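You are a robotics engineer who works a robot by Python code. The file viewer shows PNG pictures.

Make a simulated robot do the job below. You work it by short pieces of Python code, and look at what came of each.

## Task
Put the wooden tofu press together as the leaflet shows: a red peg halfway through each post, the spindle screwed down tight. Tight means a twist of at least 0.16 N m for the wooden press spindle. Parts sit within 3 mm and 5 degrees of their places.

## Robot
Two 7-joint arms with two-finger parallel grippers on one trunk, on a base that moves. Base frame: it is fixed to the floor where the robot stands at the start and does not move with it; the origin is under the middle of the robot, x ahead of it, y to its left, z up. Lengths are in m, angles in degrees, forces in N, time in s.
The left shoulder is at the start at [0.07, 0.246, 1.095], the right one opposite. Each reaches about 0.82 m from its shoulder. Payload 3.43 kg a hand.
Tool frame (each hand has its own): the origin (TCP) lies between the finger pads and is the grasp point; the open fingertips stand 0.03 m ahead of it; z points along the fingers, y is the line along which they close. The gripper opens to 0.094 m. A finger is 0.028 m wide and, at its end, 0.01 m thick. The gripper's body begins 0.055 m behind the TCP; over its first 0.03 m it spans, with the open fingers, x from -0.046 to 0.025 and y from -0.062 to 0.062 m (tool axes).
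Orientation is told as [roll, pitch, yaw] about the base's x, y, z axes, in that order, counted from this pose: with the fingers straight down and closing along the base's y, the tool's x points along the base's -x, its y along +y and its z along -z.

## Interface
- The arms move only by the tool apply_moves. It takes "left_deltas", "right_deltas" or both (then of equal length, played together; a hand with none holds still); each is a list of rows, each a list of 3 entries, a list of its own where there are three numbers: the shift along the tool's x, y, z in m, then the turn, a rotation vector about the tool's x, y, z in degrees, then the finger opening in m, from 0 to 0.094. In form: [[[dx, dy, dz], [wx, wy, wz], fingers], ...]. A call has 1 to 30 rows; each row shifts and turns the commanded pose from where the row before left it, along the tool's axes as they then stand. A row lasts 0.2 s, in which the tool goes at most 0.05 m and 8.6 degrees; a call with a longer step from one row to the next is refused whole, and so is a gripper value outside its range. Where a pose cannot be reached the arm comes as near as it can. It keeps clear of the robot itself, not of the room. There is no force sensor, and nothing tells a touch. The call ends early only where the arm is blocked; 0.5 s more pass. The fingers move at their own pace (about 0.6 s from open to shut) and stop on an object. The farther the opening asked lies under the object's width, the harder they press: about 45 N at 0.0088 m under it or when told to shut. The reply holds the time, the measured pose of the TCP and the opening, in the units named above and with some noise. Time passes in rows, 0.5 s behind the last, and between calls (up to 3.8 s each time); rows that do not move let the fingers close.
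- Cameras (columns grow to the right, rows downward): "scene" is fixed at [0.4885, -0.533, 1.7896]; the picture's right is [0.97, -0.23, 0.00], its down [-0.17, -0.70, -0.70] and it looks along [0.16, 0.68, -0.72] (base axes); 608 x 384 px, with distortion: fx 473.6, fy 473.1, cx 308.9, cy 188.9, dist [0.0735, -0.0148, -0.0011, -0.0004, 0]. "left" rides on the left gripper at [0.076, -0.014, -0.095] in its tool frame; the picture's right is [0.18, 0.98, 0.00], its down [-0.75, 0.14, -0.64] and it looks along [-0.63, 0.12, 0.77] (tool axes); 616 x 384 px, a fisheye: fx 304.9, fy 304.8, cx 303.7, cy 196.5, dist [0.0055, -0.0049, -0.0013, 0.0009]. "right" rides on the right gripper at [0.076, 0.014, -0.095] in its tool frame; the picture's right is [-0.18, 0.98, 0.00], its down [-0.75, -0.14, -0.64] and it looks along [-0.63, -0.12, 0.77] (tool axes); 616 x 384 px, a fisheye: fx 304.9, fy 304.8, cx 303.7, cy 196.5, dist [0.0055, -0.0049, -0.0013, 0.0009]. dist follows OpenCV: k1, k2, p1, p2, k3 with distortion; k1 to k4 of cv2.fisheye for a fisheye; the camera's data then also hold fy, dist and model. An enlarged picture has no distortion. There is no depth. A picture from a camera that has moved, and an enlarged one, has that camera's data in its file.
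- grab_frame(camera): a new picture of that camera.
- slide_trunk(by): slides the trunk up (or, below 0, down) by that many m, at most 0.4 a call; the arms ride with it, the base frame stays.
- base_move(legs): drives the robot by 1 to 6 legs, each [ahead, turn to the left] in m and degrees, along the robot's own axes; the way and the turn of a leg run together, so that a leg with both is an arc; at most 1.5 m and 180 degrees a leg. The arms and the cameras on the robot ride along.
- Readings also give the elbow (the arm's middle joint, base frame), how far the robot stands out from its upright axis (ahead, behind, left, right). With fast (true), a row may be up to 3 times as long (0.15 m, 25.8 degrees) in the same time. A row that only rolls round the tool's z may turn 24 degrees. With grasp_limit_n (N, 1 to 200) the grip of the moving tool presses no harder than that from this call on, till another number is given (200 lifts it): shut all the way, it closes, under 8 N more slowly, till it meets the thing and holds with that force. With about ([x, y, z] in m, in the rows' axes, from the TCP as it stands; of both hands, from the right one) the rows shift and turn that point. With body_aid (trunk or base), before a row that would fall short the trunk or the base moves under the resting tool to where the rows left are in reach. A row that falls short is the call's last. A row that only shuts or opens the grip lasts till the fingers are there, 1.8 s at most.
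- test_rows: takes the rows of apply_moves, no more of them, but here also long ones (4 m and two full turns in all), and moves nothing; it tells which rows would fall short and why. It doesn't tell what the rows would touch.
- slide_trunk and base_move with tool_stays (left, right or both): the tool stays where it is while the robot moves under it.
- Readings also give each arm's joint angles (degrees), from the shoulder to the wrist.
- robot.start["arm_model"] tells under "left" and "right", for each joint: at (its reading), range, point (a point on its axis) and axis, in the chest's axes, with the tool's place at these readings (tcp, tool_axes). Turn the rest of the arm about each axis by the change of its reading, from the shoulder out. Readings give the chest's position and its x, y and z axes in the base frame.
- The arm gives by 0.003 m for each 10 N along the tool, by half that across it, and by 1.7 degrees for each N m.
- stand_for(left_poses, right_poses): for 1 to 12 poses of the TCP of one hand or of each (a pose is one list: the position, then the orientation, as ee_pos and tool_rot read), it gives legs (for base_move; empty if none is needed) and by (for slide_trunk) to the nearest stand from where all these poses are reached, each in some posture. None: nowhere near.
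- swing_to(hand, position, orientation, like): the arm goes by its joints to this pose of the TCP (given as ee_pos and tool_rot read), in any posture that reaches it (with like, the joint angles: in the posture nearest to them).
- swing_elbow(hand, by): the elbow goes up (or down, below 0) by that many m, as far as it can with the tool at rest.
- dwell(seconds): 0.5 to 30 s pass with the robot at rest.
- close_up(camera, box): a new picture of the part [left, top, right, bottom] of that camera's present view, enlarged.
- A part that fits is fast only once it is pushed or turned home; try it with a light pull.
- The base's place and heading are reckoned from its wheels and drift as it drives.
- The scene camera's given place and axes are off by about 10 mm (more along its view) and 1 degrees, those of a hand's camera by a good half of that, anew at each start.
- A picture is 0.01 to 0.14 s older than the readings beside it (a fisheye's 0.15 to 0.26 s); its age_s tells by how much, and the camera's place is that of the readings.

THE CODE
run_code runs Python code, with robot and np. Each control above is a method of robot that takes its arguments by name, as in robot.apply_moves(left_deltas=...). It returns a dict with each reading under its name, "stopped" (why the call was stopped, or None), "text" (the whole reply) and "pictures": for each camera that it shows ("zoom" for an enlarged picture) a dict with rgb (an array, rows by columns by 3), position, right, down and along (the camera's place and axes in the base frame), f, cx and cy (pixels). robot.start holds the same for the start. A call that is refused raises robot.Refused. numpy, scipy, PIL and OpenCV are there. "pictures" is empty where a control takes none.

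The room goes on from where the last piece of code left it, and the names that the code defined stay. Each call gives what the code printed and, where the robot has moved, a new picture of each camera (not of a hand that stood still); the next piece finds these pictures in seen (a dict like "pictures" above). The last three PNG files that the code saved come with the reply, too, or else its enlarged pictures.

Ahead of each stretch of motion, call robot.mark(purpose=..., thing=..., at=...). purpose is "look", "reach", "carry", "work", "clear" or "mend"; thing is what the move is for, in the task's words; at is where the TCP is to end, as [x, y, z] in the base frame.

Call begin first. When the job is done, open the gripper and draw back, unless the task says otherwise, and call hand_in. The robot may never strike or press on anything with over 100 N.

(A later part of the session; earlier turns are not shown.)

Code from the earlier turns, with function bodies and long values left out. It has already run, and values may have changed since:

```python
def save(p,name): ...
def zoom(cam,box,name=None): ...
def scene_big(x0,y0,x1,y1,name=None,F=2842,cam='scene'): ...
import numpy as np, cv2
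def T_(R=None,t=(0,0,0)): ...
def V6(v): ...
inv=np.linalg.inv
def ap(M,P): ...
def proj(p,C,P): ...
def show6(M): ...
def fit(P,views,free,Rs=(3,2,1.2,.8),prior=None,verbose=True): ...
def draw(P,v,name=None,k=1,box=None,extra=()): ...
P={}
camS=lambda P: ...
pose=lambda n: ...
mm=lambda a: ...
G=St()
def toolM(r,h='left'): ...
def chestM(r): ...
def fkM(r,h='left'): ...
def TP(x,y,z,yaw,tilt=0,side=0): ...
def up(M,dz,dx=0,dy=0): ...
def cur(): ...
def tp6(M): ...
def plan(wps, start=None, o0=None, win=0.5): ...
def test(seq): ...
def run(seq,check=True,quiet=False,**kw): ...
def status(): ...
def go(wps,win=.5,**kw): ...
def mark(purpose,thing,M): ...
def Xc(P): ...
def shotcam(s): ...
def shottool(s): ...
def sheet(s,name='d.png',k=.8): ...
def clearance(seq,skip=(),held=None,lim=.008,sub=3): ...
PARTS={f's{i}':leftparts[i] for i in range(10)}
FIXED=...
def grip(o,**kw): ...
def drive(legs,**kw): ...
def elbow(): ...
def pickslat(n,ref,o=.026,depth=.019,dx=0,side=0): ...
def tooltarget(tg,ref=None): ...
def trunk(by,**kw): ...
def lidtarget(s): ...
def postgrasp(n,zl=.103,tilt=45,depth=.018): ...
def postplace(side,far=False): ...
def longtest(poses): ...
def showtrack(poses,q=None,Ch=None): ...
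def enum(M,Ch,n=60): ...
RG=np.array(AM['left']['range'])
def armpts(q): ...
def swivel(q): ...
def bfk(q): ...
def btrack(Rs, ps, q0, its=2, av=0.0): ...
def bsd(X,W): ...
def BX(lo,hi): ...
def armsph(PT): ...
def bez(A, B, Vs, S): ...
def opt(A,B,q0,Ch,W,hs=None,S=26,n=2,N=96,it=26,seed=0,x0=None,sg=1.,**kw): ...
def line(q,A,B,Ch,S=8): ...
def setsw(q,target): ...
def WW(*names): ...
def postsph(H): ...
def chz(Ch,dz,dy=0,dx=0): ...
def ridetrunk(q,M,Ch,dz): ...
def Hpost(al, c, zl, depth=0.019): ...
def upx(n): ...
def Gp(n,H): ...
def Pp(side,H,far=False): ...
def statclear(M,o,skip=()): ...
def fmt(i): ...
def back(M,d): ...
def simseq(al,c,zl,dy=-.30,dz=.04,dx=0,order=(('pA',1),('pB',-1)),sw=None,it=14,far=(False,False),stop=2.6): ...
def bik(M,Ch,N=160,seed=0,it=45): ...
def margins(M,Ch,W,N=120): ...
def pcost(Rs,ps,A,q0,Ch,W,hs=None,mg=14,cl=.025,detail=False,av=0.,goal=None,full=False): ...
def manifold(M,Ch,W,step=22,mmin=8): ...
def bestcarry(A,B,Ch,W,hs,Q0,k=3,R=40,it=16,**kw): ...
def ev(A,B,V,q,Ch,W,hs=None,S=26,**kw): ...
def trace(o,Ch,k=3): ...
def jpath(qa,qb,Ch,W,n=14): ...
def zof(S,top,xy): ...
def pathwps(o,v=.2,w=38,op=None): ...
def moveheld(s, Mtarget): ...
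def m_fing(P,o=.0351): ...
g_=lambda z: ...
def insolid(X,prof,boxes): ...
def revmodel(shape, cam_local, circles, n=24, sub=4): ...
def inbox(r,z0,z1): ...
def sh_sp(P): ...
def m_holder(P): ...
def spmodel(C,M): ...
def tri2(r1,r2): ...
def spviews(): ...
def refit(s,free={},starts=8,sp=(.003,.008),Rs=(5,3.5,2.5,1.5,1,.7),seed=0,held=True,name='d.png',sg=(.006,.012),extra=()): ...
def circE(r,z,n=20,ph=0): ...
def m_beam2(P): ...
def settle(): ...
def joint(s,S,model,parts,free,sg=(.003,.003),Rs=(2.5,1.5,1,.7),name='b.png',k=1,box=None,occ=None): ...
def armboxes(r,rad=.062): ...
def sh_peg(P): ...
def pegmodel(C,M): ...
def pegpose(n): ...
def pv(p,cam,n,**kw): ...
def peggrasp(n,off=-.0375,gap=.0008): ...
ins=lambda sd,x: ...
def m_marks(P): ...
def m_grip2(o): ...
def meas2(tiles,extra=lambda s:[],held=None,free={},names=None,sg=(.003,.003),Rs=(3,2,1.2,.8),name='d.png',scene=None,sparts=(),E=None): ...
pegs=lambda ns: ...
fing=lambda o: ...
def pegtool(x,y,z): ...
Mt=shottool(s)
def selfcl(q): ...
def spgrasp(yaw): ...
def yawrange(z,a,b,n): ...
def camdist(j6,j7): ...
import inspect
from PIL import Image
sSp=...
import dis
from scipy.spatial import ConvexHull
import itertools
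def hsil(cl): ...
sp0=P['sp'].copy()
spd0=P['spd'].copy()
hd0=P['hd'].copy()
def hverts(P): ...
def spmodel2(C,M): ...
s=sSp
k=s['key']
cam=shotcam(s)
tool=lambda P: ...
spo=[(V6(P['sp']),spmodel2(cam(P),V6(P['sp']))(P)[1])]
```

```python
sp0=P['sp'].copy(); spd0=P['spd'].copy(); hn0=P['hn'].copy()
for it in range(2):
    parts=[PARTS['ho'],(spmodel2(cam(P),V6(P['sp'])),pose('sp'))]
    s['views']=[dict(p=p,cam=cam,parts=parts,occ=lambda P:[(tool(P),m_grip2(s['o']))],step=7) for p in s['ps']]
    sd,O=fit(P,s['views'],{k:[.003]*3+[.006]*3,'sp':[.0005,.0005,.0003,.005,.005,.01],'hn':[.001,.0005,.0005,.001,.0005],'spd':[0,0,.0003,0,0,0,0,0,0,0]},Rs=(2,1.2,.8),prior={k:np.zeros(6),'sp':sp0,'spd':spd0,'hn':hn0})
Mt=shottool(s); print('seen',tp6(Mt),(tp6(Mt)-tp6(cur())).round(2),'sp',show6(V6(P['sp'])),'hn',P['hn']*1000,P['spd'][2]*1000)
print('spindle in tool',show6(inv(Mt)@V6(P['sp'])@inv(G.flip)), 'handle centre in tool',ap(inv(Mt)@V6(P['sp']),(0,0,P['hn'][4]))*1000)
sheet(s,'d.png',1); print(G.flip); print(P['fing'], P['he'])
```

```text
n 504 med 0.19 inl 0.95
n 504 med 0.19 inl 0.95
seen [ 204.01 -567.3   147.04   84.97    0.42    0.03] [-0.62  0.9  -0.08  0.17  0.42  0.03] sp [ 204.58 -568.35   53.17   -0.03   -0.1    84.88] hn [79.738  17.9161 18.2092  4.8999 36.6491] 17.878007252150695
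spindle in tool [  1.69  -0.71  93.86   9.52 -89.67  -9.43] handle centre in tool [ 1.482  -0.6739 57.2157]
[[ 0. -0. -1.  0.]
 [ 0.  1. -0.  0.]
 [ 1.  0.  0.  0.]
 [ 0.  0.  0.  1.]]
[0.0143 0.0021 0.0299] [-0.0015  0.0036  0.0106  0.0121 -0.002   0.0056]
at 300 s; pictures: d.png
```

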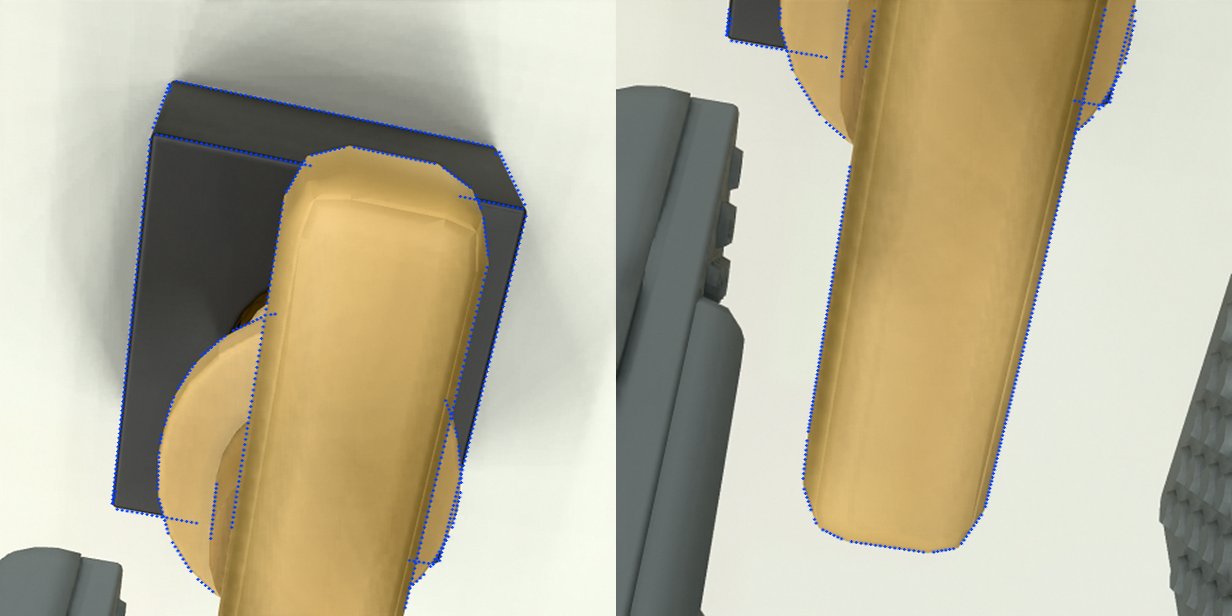

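```python
gS=spgrasp(84.85); gS=up(gS,0.0,.0006,-.0011)
mark('reach','wooden press spindle',gS)
go([(gS,None,.07)],win=.3)
grip(0.0); settle()
print(G.r['left_opening'])
r=robot.grab_frame(camera='left'); Image.fromarray(r['pictures']['left']['rgb']).resize((1232,768),Image.LANCZOS).save('a.png')
```

```text
t 301.2 cmd [ 205.15 -569.55  112.17   84.85   -0.      0.  ] open 0.0355 
  read-cmd [ 1.35 -0.8   1.05  0.51  0.06  0.11] fk-cmd [ 2.85 -1.19  0.88  0.4  -0.05  0.16] 
  q [92.7, 38.2, -67.9, 55.4, 98.5, -85.3, 108.6] chest [0.1478, -0.0756, 1.2514]
grip 0.0168 None t 301.7
0.0168
at 302 s; pictures: scene, left, a.png
```

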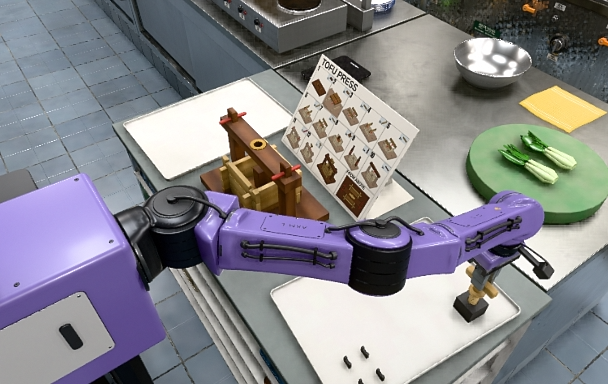

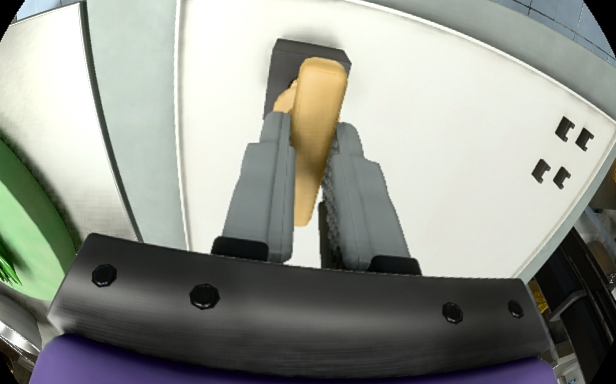

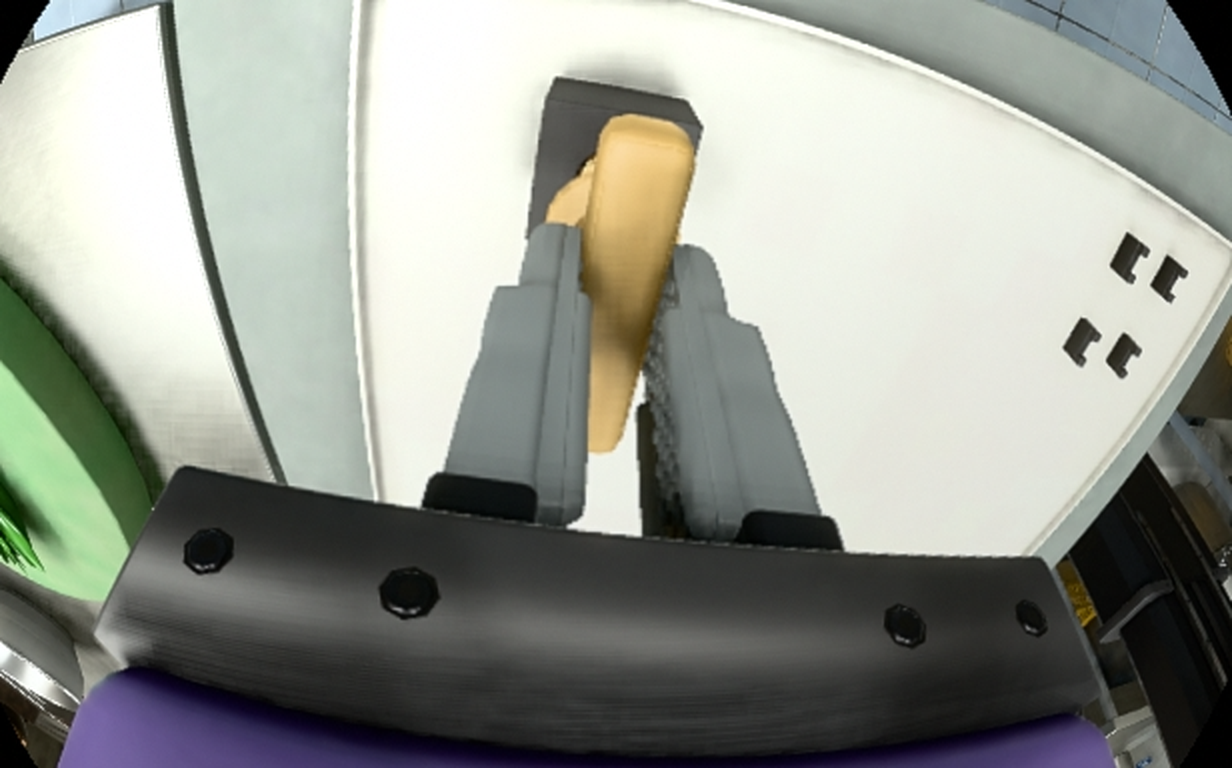

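```python
G.flip=T_(np.diag([-1.,1,-1]),(0,0,0)); P['h']=np.array([0,0,.059,0,0,0.])
sG=meas2([(260,25,360,125),(255,130,355,230)],held=spmodel2,free={'h':[.002,.001,.002,.01,.01,.01]},names=['ho'],sg=(.002,.004),Rs=(3,2,1.2,.8))
print('spindle',show6(sG['part']))
```

```text
n 322 med 0.22 inl 0.9
h [ 0.56 -0.35 60.32  0.02  0.24  0.09] sd [0.29 0.16 0.4  4.73 5.82 2.53]
seen [ 204.41 -567.63  111.04   84.97    0.29    0.02] -cmd [-0.74  1.92 -1.13  0.12  0.29  0.02] sd [0.68 0.45 0.49 2.17 3.17 2.53]
spindle [ 204.72 -567.91   50.72   -0.     -0.04   84.88]
at 302 s; pictures: d.png
```

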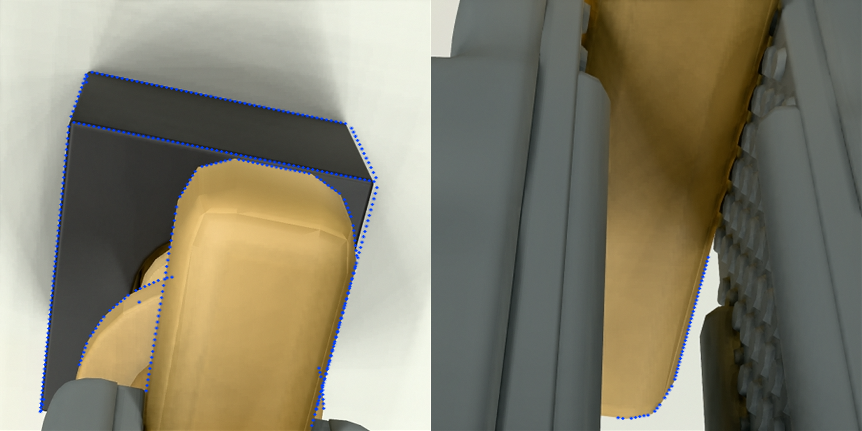

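```python
P['h']=np.array([.0005,-.0002,.059,0,0.003,0.])
Hs=V6(P['h'])@G.flip
spB=np.array([((-.04,-.009,.0275),(.04,.009,.0457)),((-.018,-.018,0),(.018,.018,.028)),((-.01,-.01,-.078),(.01,.01,0))])
K0=cur(); hovS=TP(.0003,-.0008,.326,55)
wps=[(up(K0,.05),None,.09),(TP(.19,-.53,.235,82),None,.2),(TP(.12,-.30,.335,70),None,.25),(TP(.06,-.11,.345,60),None,.25),(up(hovS,.012),None,.15),(hovS,None,.06)]
seqS=plan(wps,win=.6); print(len(seqS)); print(test(seqS))
for M_,o_ in seqS: print(tp6(M_)[:4])
print(clearance(seqS,held=(spB,Hs),lim=.02))
```

```text
23
every row is in reach
[ 205.15 -569.55  115.31   84.85]
[ 205.15 -569.55  124.15   84.85]
[ 205.11 -569.44  138.77   84.84]
[ 203.6  -565.5   159.58   84.56]
[ 199.89 -555.81  185.27   83.86]
[ 193.11 -536.85  213.78   82.62]
[ 183.47 -507.59  239.62   80.9 ]
[ 171.81 -470.22  260.93   78.88]
[ 158.9  -427.83  279.42   76.67]
[ 145.98 -385.38  297.88   74.45]
[ 132.99 -342.75  315.63   72.23]
[ 119.48 -298.96  328.75   69.94]
[ 105.4  -253.86  336.65   67.57]
[  90.82 -207.58  339.86   65.14]
[  76.16 -161.76  342.19   62.73]
[  61.72 -121.69  343.39   60.67]
[ 47.54 -88.48 343.27  59.04]
[ 33.58 -61.67 341.9   57.79]
[ 19.72 -36.31 340.24  56.63]
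[  8.72 -16.19 336.73  55.7 ]
[  2.25  -4.36 332.05  55.16]
[  0.3   -0.8  327.92  55.  ]
[  0.3  -0.8 326.   55. ]
rows 23 clear {('held', 'ho'): (-18.2, 2), ('held', 'table'): (1.2, 0), ('held', 'holder'): (-17.2, 1), ('held', 'BM'): (11.4, 22)}
{('held', 'ho'): (-18.2, 2), ('held', 'table'): (1.2, 0), ('held', 'holder'): (-17.2, 1), ('held', 'BM'): (11.4, 22)}
at 302 s; pictures: scene
```

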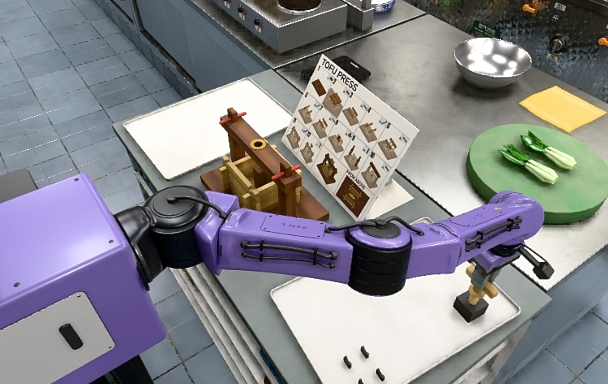

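```python
wps=[(up(K0,.075),None,.11),(TP(.185,-.52,.255,81),None,.2),(TP(.12,-.30,.335,70),None,.25),(TP(.06,-.11,.345,60),None,.25),(up(hovS,.012),None,.15),(hovS,None,.06)]
seqS=plan(wps,win=.5); print(len(seqS),test(seqS))
for M_,o_ in seqS[:6]: print(tp6(M_)[:4])
print(clearance(seqS,held=(spB,Hs),lim=.02))
ChT=G.ST@chestM(G.r); qn=np.array(G.r['left_joint angles']); Wd=WW('L','R','beam')
def armchk(seq,q0,ChT=ChT,k=3):
    Ms=np.array([inv(ChT)@M for M,o in seq]); out=btrack(Ms[None,:,:3,:3],Ms[None,:,:3,3],q0)
    return out
out=armchk(seqS,qn); print([getattr(o_,'shape',None) for o_ in out])
Q=out[0][0]
for (M_,o_),q in list(zip(seqS,Q))[::3]+[(seqS[-1],Q[-1])]:
    Pt=bfk(q[None])[3]; sp_=armsph(Pt)
    print(tp6(M_)[:4].round(),q.round(),'elb',mm(ap(ChT,armpts(q)[1])),'sw',round(swivel(q)),selfcl(q))
```

```text
23 every row is in reach
[ 205.15 -569.55  116.62   84.85]
[ 205.15 -569.55  129.12   84.85]
[ 205.15 -569.55  148.78   84.85]
[ 204.81 -568.72  169.9    84.79]
[ 201.57 -560.74  194.01   84.17]
[ 194.86 -544.19  221.57   82.89]
rows 23 clear {('held', 'ho'): (-16.9, 1), ('held', 'table'): (1.6, 0), ('held', 'holder'): (-17.2, 1), ('held', 'BM'): (11.4, 22)}
{('held', 'ho'): (-16.9, 1), ('held', 'table'): (1.6, 0), ('held', 'holder'): (-17.2, 1), ('held', 'BM'): (11.4, 22)}
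[(1, 23, 7), (1, 23), (1, 23, 7, 3)]
[ 205. -570.  117.   85.] [ 94.  37. -68.  57.  99. -85. 107.] elb [-116.  -553.1  403.3] sw 68 0.06706745560882812
[ 205. -569.  170.   85.] [101.  36. -74.  60.  97. -90. 109.] elb [-122.5 -556.6  433.8] sw 66 0.0635713187650902
[ 185. -517.  248.   81.] [112.  30. -85.  75.  96. -96.  98.] elb [-144.5 -561.2  485. ] sw 66 0.0496524681011408
[ 148. -394.  301.   75.] [ 119.   29.  -98.   92.   96. -100.   73.] elb [-149.  -548.7  518.9] sw 67 0.025933012482455726
[ 108. -262.  336.   68.] [ 125.   37. -114.  100.   96. -105.   49.] elb [-118.8 -509.3  533.8] sw 68 0.003949596166164748
[  64. -128.  344.   61.] [ 135.   53. -132.   98.   99. -108.   25.] elb [ -70.7 -434.9  526. ] sw 71 -0.006903772022907123
[ 23. -42. 341.  57.] [ 150.   66. -152.   94.  106. -113.   11.] elb [ -45.9 -369.5  504.6] sw 76 -0.00907424890934358
[  0.  -1. 328.  55.] [ 164.   73. -168.   91.  112. -116.    5.] elb [ -37.8 -332.6  484.3] sw 81 -0.008224296140983689
[  0.  -1. 326.  55.] [ 164.   73. -168.   91.  112. -116.    5.] elb [ -37.4 -332.8  483.1] sw 81 -0.007925022171066567
at 302 s; pictures: scene
```

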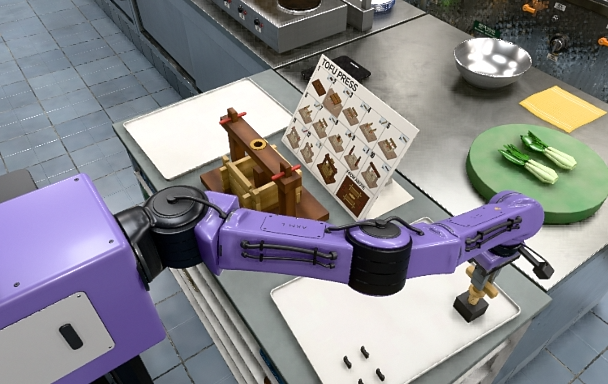

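```python
print(RG.T if RG.shape[0]==7 else RG)
for (M_,o_),q in list(zip(seqS,Q))[8::1]: print(tp6(M_)[:4].round(),q.round(),camdist(q[5],q[6]))
for j6 in (-95,-100,-105,-110,-115,-120): print(j6,[camdist(j6,j7) for j7 in range(-15,106,15)])
# worst case that was really passed so far
w=sorted([(camdist(l[2]['left_joint angles'][5],l[2]['left_joint angles'][6]),l[2]['left_joint angles']) for l in G.log])[:4]; print(w)
```

```text
[[ -66.  -23. -147.    2. -164. -164. -172.]
 [ 170.  147.  147.  144.  164.  164.  172.]]
[ 161. -438.  285.   77.] [116.  28. -93.  88.  96. -98.  82.] 117
[ 148. -394.  301.   75.] [ 119.   29.  -98.   92.   96. -100.   73.] 113
[ 135. -351.  316.   73.] [ 121.   30. -103.   96.   96. -102.   65.] 108
[ 122. -307.  329.   70.] [ 123.   33. -109.   98.   96. -103.   57.] 102
[ 108. -262.  336.   68.] [ 125.   37. -114.  100.   96. -105.   49.] 97
[  93. -216.  339.   66.] [ 128.   42. -119.  100.   96. -105.   40.] 92
[  79. -170.  342.   63.] [ 131.   47. -125.   99.   97. -107.   32.] 88
[  64. -128.  344.   61.] [ 135.   53. -132.   98.   99. -108.   25.] 85
[ 50. -94. 344.  59.] [ 140.   58. -138.   96.  101. -110.   19.] 84
[ 37. -67. 342.  58.] [ 144.   62. -144.   95.  104. -111.   15.] 84
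[ 23. -42. 341.  57.] [ 150.   66. -152.   94.  106. -113.   11.] 83
[ 10. -19. 338.  56.] [ 157.   70. -161.   92.  110. -115.    8.] 83
[  3.  -5. 333.  55.] [ 162.   72. -167.   91.  112. -116.    6.] 84
[  0.  -1. 328.  55.] [ 164.   73. -168.   91.  112. -116.    5.] 85
[  0.  -1. 326.  55.] [ 164.   73. -168.   91.  112. -116.    5.] 85
-95 [107, 101, 99, 100, 104, 111, 117, 120, 121]
-100 [105, 98, 94, 95, 100, 107, 114, 119, 121]
-105 [102, 94, 89, 89, 94, 102, 111, 117, 120]
-110 [100, 91, 85, 84, 89, 97, 107, 115, 120]
-115 [99, 88, 80, 78, 82, 92, 102, 112, 118]
-120 [98, 86, 76, 73, 76, 85, 97, 108, 116]
[(76, [111.0, 111.6, -115.2, 96.3, 138.0, -119.7, 15.9]), (76, [150.6, 75.0, -114.7, 66.6, 71.4, -138.6, 7.1]), (76, [150.7, 75.1, -114.7, 66.5, 71.5, -138.7, 7.2]), (76, [150.7, 75.3, -114.8, 66.0, 71.9, -139.0, 7.6])]
at 302 s; pictures: none, as the robot has not moved
```

```python
mark('carry','wooden press spindle',hovS)
run(seqS); settle()
r=robot.grab_frame(camera='left'); Image.fromarray(r['pictures']['left']['rgb']).resize((1232,768),Image.LANCZOS).save('a.png'); status()
```

```text
t 308.1 cmd [  0.3  -0.8 326.   55.   -0.    0. ] open 0.0168 
  read-cmd [-0.67 -2.97  1.11 -0.14 -0.02  0.16] fk-cmd [-0.24 -2.69  1.02 -0.09  0.03 -0.  ] 
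  q [130.9, 86.1, -146.9, 91.8, 136.9, -134.6, 14.8] chest [0.146, -0.0755, 1.2533]
t 308.6 cmd [  0.3  -0.8 326.   55.   -0.    0. ] open 0.0168 
  read-cmd [-0.7  -3.06  1.11 -0.22  0.03  0.16] fk-cmd [-0.21 -2.6   1.01 -0.09  0.03 -0.  ] 
  q [130.9, 86.1, -146.9, 91.8, 136.9, -134.6, 14.8] chest [0.146, -0.0754, 1.2533]
at 309 s; pictures: scene, left, a.png
```

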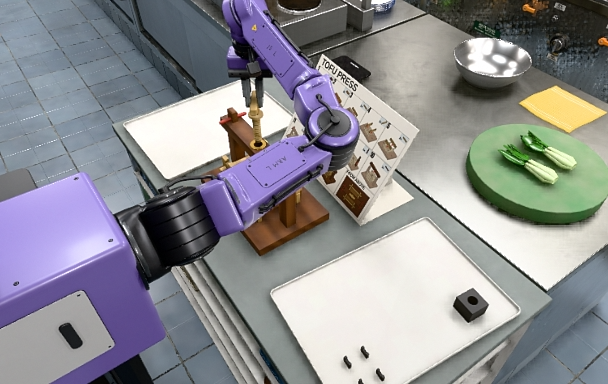

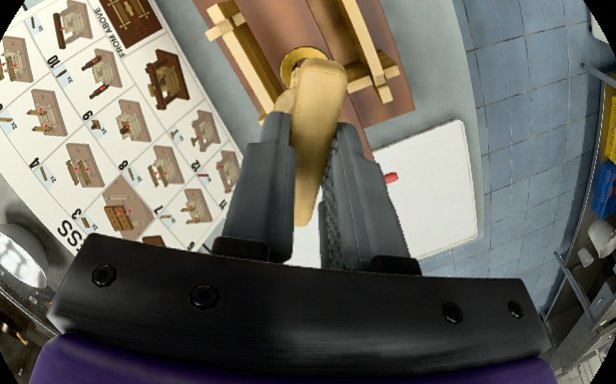

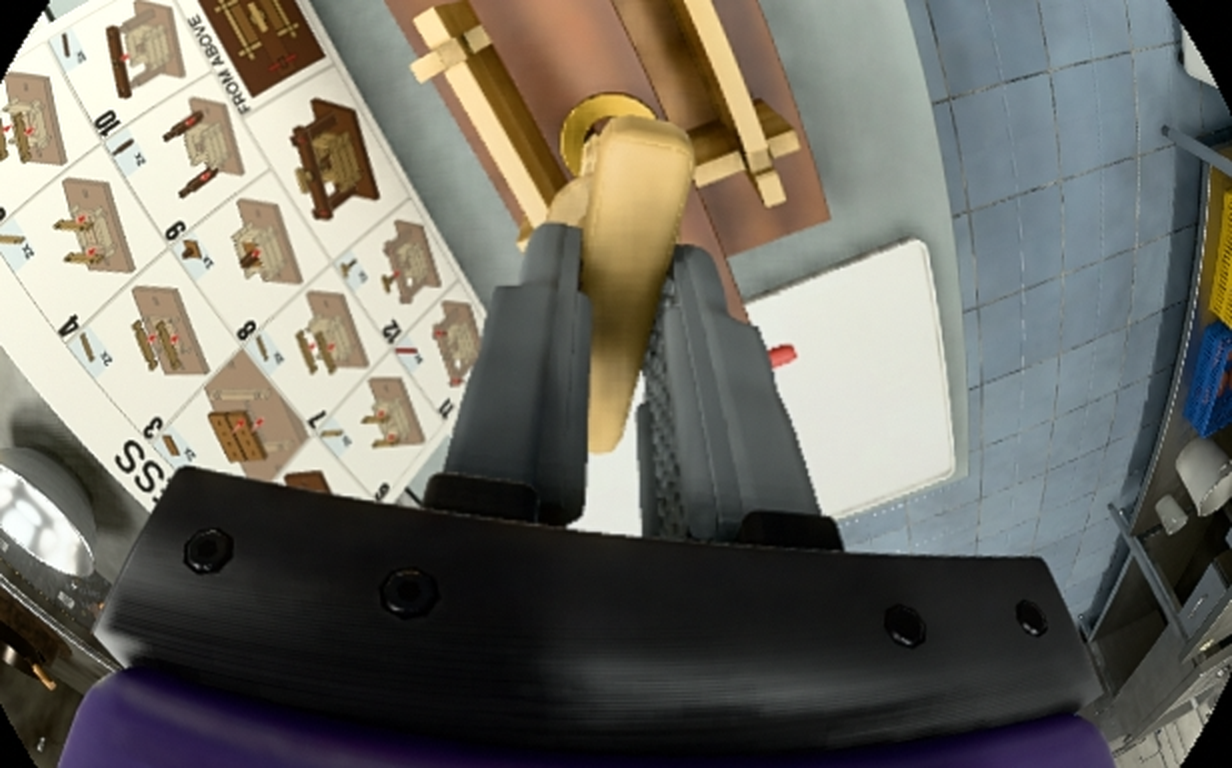

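```python
print('elbow T',mm(ap(G.ST,G.r['left_elbow'])), 'sw',swivel(np.array(G.r['left_joint angles'])))
SN=scene_big(225,80,295,170,'b.png',4)
z1=zoom('left',(265,35,355,125)); save(z1['rgb'],'a.png')
print(SN['rgb'].shape)
```

```text
elbow T [ -26.7 -326.2  422. ] sw 98.55476561818995
Traceback (most recent call last):
  File "code213", line 2, in <module>
    SN=scene_big(225,80,295,170,'b.png',4)
  File "code6", line 14, in scene_big
    out[m]=w[m]
    ~~~^^^
IndexError: boolean index did not match indexed array along axis 0; size of axis is 0 but size of corresponding boolean axis is 384
at 309 s; pictures: 1375_zoom.png, 1376_zoom.png
```

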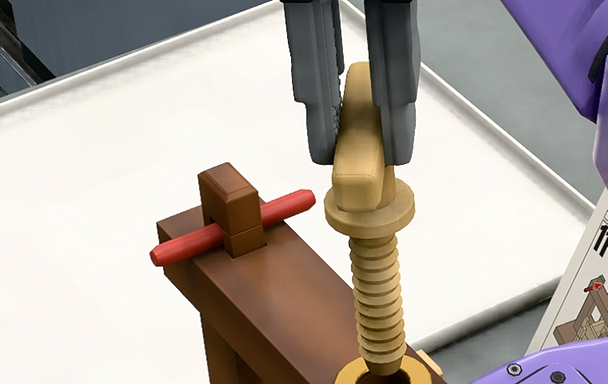

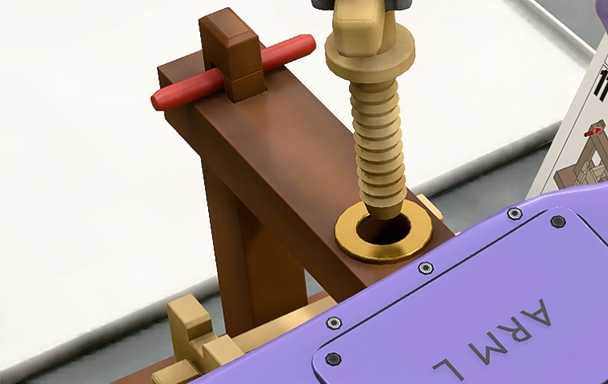

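```python
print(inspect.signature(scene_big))
SN=scene_big(205,75,310,175,'b.png'); print(SN['rgb'].shape,SN['f'])
z1=zoom('left',(265,35,355,125)); save(z1['rgb'],'a.png')
```

```text
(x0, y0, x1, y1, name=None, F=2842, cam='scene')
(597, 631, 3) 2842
at 309 s; pictures: b.png, a.png
```

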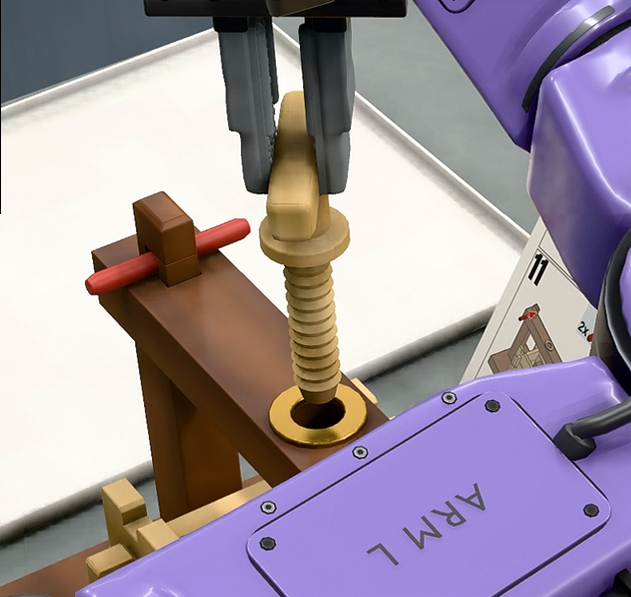

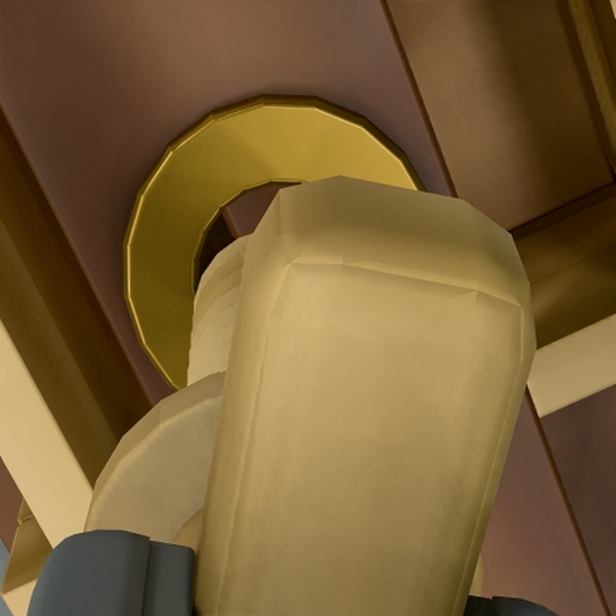

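```python
P['spd'][1]=.072
sN=meas2([(260,25,360,125),(255,130,355,230),(190,0,290,130),(330,0,430,130)],held=spmodel2,free={'h':[.001,.0005,.001,.01,.005,.01]},sg=(.003,.004),Rs=(4,3,2,1.2,.8),scene=SN,sparts=[PARTS['BM'],PARTS['pL']])
print('spindle',show6(sN['part']),'tip',mm(ap(sN['part'],(0,0,-.0776))))
draw(P,sN['vs'],'b.png',1.6);
```

```text
n 2322 med 0.69 inl 0.79
h [ 0.3  -0.38 60.95  0.21  0.14 -0.05] sd [0.13 0.05 0.18 1.56 2.78 1.94]
seen [  0.43  -0.81 328.05  55.01   0.16  -0.05] -cmd [ 0.13 -0.01  2.05  0.01  0.16 -0.05] sd [0.09 0.14 0.11 0.43 0.31 0.33]
spindle [  0.71  -1.16 267.1   -0.25  -0.03  55.06] tip [  1.   -1.3 189.5]
at 309 s; pictures: d.png, b.png
```

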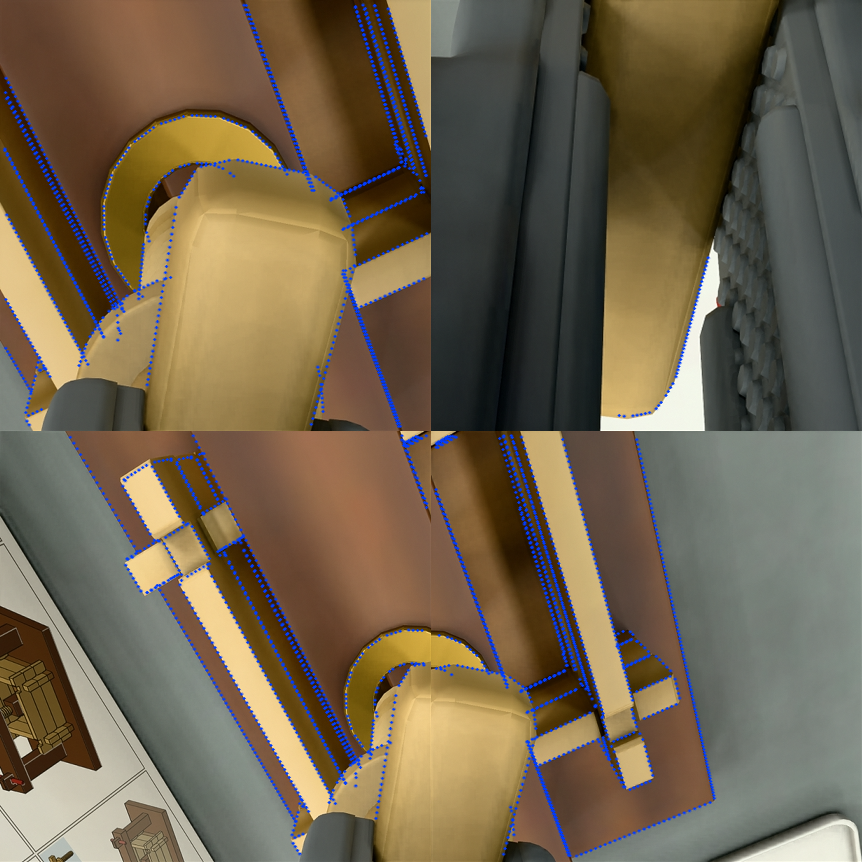

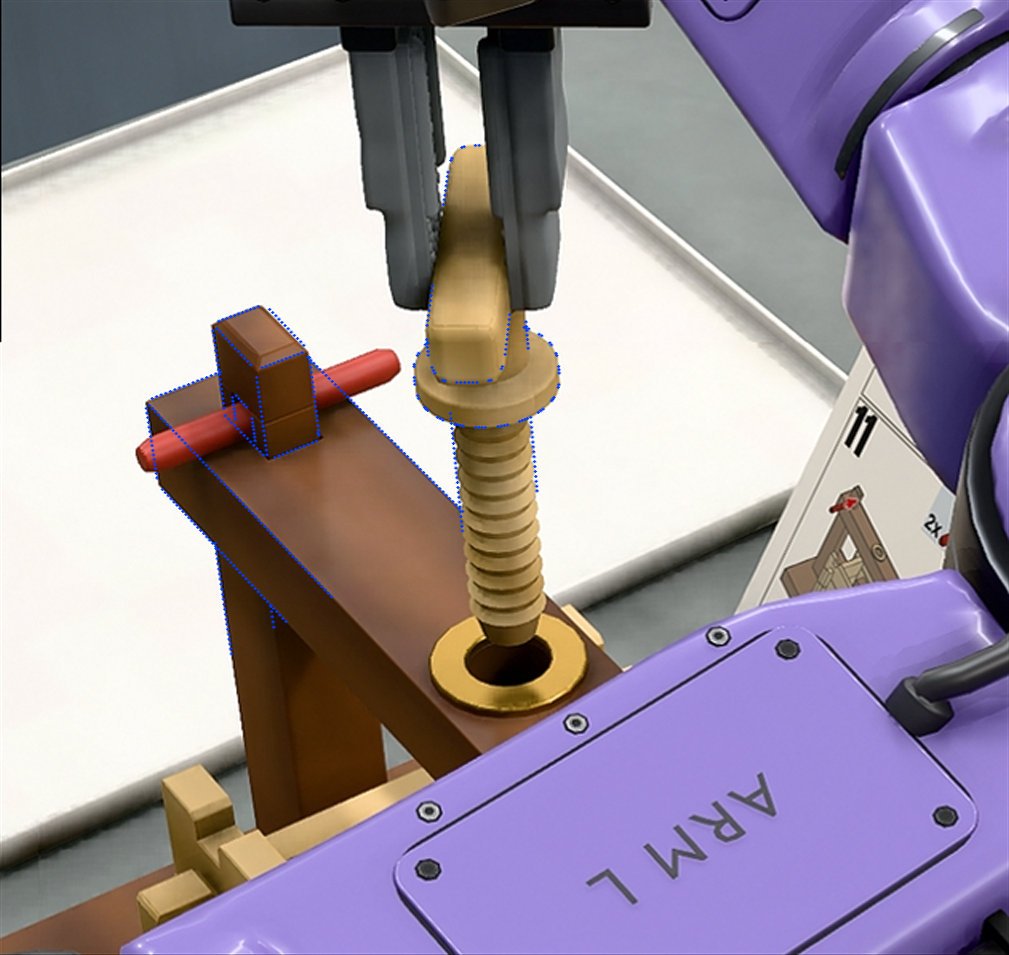

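```python
Cs_=camS(P); im=cv2.resize(SN['rgb'][330:470,250:390],None,fx=6,fy=6,interpolation=cv2.INTER_CUBIC)
def circ(M,R,z,col):
    t=np.linspace(0,2*np.pi,90); u=proj(SN,Cs_,ap(M,np.c_[R*np.cos(t),R*np.sin(t),np.full(90,z)]))
    for a in u: cv2.circle(im,tuple(int(round(x)) for x in (a-[250,330]+.5)*6),1,col,-1)
Mn=T_(None,(.0003,.0002,.1776)); circ(Mn,.0115,0,(0,0,255)); circ(Mn,.0204,0,(0,0,255))
circ(sN['part'],.0065,-.0776,(255,0,0)); circ(sN['part'],.0099,-.068,(0,255,0))
save(im,'a.png')
dn=[up(cur(),-d,-.0006,.0014) for d in (.02,.05,.088)]
print(longtest(dn))
```

```text
every row is in reach
at 309 s; pictures: scene, a.png
```

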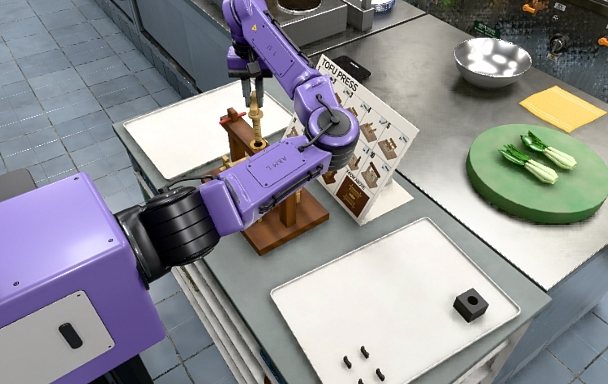

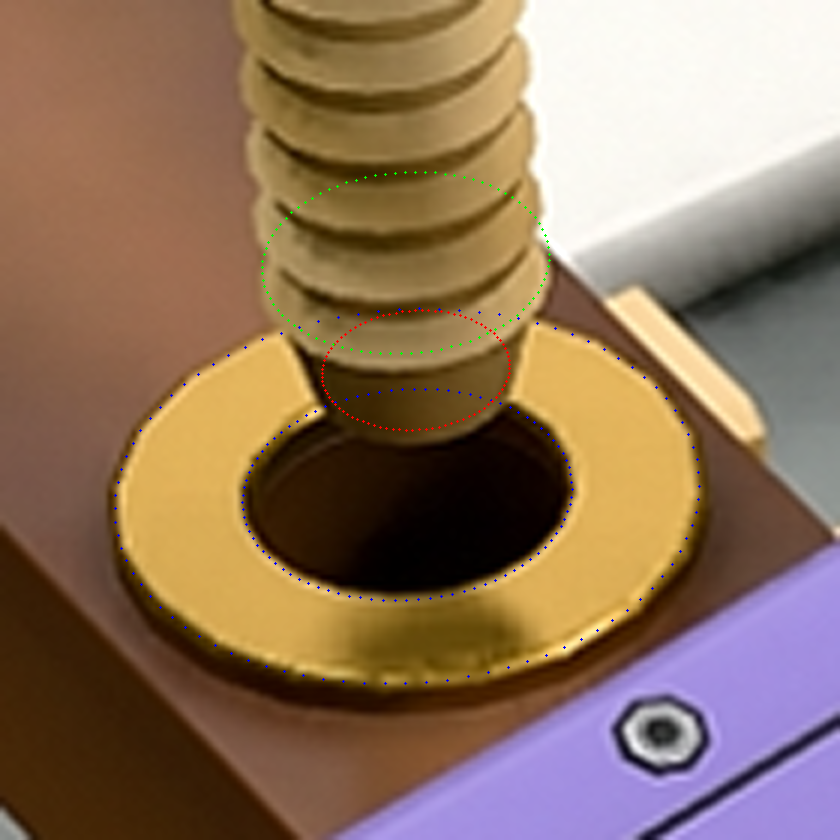

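```python
def give():
    r=G.r; return np.array([(G.ST[:3,:3]@(M[:3,3]-G.K[:3,3]))*1000 for M in (toolM(r),fkM(r))]).mean(0)
g0_=give(); print('g0',g0_.round(2))
K1=up(cur(),0,-.0006,.0014)
mark('carry','wooden press spindle',up(K1,-.07))
d=.017
go([(up(K1,-.005),None,.03),(up(K1,-d),None,.04)],win=.2,quiet=True); g=give(); print(d,g.round(2),G.r['left_opening'])
while g[2]-g0_[2]<1.3 and d<.08 and np.abs(g[:2]-g0_[:2]).max()<3:
    d+=.008; run([(up(K1,-d),G.o)],quiet=True); g=give(); print(round(d,3),g.round(2),G.r['left_opening'],G.r['left_joint angles'])
settle(); status()
```

```text
g0 [-0.45 -2.83  1.06]
0.017 [ 0.32 -1.54  0.99] 0.0168
0.025 [-0.74 -1.66  0.39] 0.0168 [124.7, 85.4, -136.7, 93.2, 132.2, -127.8, 10.0]
0.033 [-1.64 -2.    0.27] 0.0168 [124.8, 84.8, -135.2, 93.7, 130.1, -125.0, 8.2]
0.041 [-0.86 -2.03  0.95] 0.0168 [124.8, 84.6, -134.0, 93.8, 128.9, -123.0, 7.2]
0.049 [ 0.37 -1.8   0.57] 0.0168 [124.9, 84.0, -132.5, 94.3, 127.2, -120.4, 5.6]
0.057 [-0.66 -1.63  0.75] 0.0168 [125.1, 84.0, -131.4, 94.4, 126.1, -118.5, 4.6]
0.065 [-0.14 -2.08  2.57] 0.0168 [125.1, 83.5, -130.1, 94.8, 124.7, -116.1, 3.4]
t 314.9 cmd [ -0.3   0.6 261.   55.   -0.    0. ] open 0.0168 
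  read-cmd [ 0.85 -2.47  2.11  0.16 -0.11  0.06] fk-cmd [-0.63 -1.73  2.9   0.22 -0.08 -0.04] 
  q [125.1, 83.5, -130.1, 94.7, 124.7, -116.2, 3.4] chest [0.1447, -0.0756, 1.2527]
at 315 s; pictures: scene, left
```

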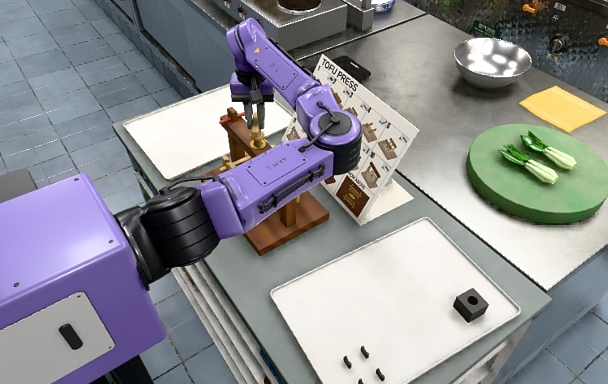

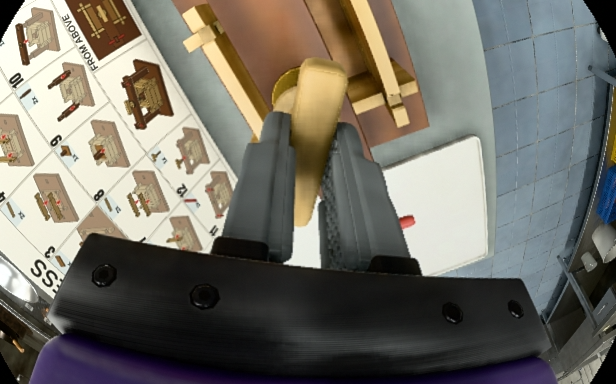

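```python
TLS=[(260,25,360,125),(255,130,355,230),(180,0,280,130),(335,10,435,140)]
def msp(scene=True,free=None,tiles=TLS,E=None):
    S_=scene_big(205,90,310,175) if scene else None
    s=meas2(tiles,held=spmodel2,free=free or {'h':[.001,.0005,.001,.01,.005,.02]},sg=(.003,.004),Rs=(4,3,2,1.2,.8),scene=S_,sparts=[PARTS['BM'],PARTS['pL']],E=E)
    print('spindle',show6(s['part']),'gap',round(s['part'][2,3]*1000-177.6,2))
    if scene: draw(P,s['vs'],'b.png',1.6)
    return s
sN2=msp()
```

```text
n 1797 med 0.71 inl 0.75
h [ 0.39 -0.37 60.56  0.15  0.09  0.11] sd [0.18 0.12 0.3  3.75 3.67 2.34]
seen [  0.14  -0.24 264.12  54.95   0.73   0.17] -cmd [ 0.44 -0.84  3.12 -0.05  0.73  0.17] sd [0.1  0.16 0.11 0.62 0.36 0.38]
spindle [  0.52  -0.04 203.56   0.02  -0.64  54.83] gap 25.96
at 315 s; pictures: d.png, b.png
```

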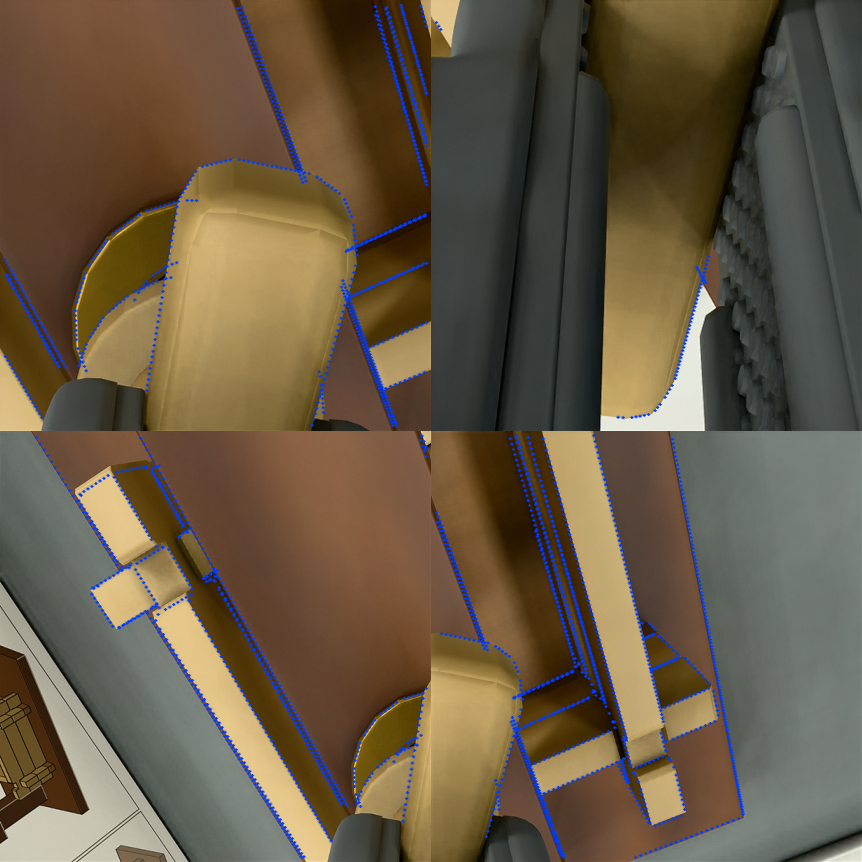

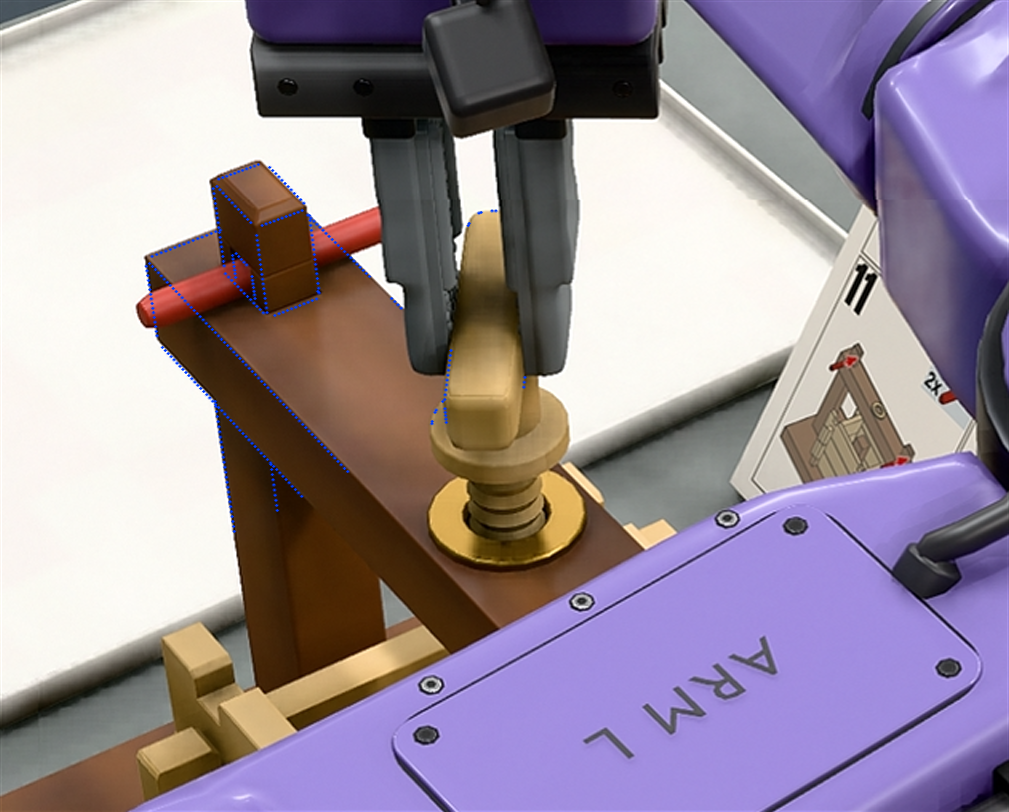

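```python
K2=cur(); c2=K2[:3,3].copy()
def SP(z,yaw): return TP(c2[0],c2[1],z,yaw)
n=20; ss=np.linspace(0,1,n+1)[1:]; ea=np.r_[.5,np.ones(n-2),.5]; ss=np.cumsum(ea)/ea.sum()
seq=[(SP(c2[2]-.004*s_,55-160*s_),G.o) for s_ in ss]
print(test(seq)); print(clearance(seq,lim=.02))
mark('work','wooden press spindle',seq[-1][0])
run(seq); settle(); print(give())
TLS2=[(260,25,360,125),(255,130,355,230),(160,0,270,130),(335,10,445,140)]
sN3=msp(tiles=TLS2)
```

```text
every row is in reach
rows 20 clear {}
{}
t 319.3 cmd [  -0.3    0.6  257.  -105.    -0.     0. ] open 0.0168 
  read-cmd [ 0.38 -2.29  2.21 -0.27 -0.24  0.16] fk-cmd [-0.09 -3.08  3.93 -0.31 -0.07  0.05] 
  q [113.6, 84.4, -119.4, 94.8, 127.2, -118.2, -155.6] chest [0.146, -0.0754, 1.2527]
[ 0.1009 -2.5686  2.9565]
n 1883 med 0.75 inl 0.74
h [ 0.43 -0.27 60.49 -0.03  0.09  0.  ] sd [0.18 0.12 0.32 3.86 3.7  2.33]
seen [   0.24   -0.08  261.04 -105.04    0.29    0.08] -cmd [ 0.54 -0.68  4.04 -0.04  0.29  0.08] sd [0.08 0.23 0.13 0.85 0.31 0.42]
spindle [   0.09    0.08  200.55    0.11   -0.2  -105.05] gap 22.95
at 320 s; pictures: scene, left, d.png, b.png
```

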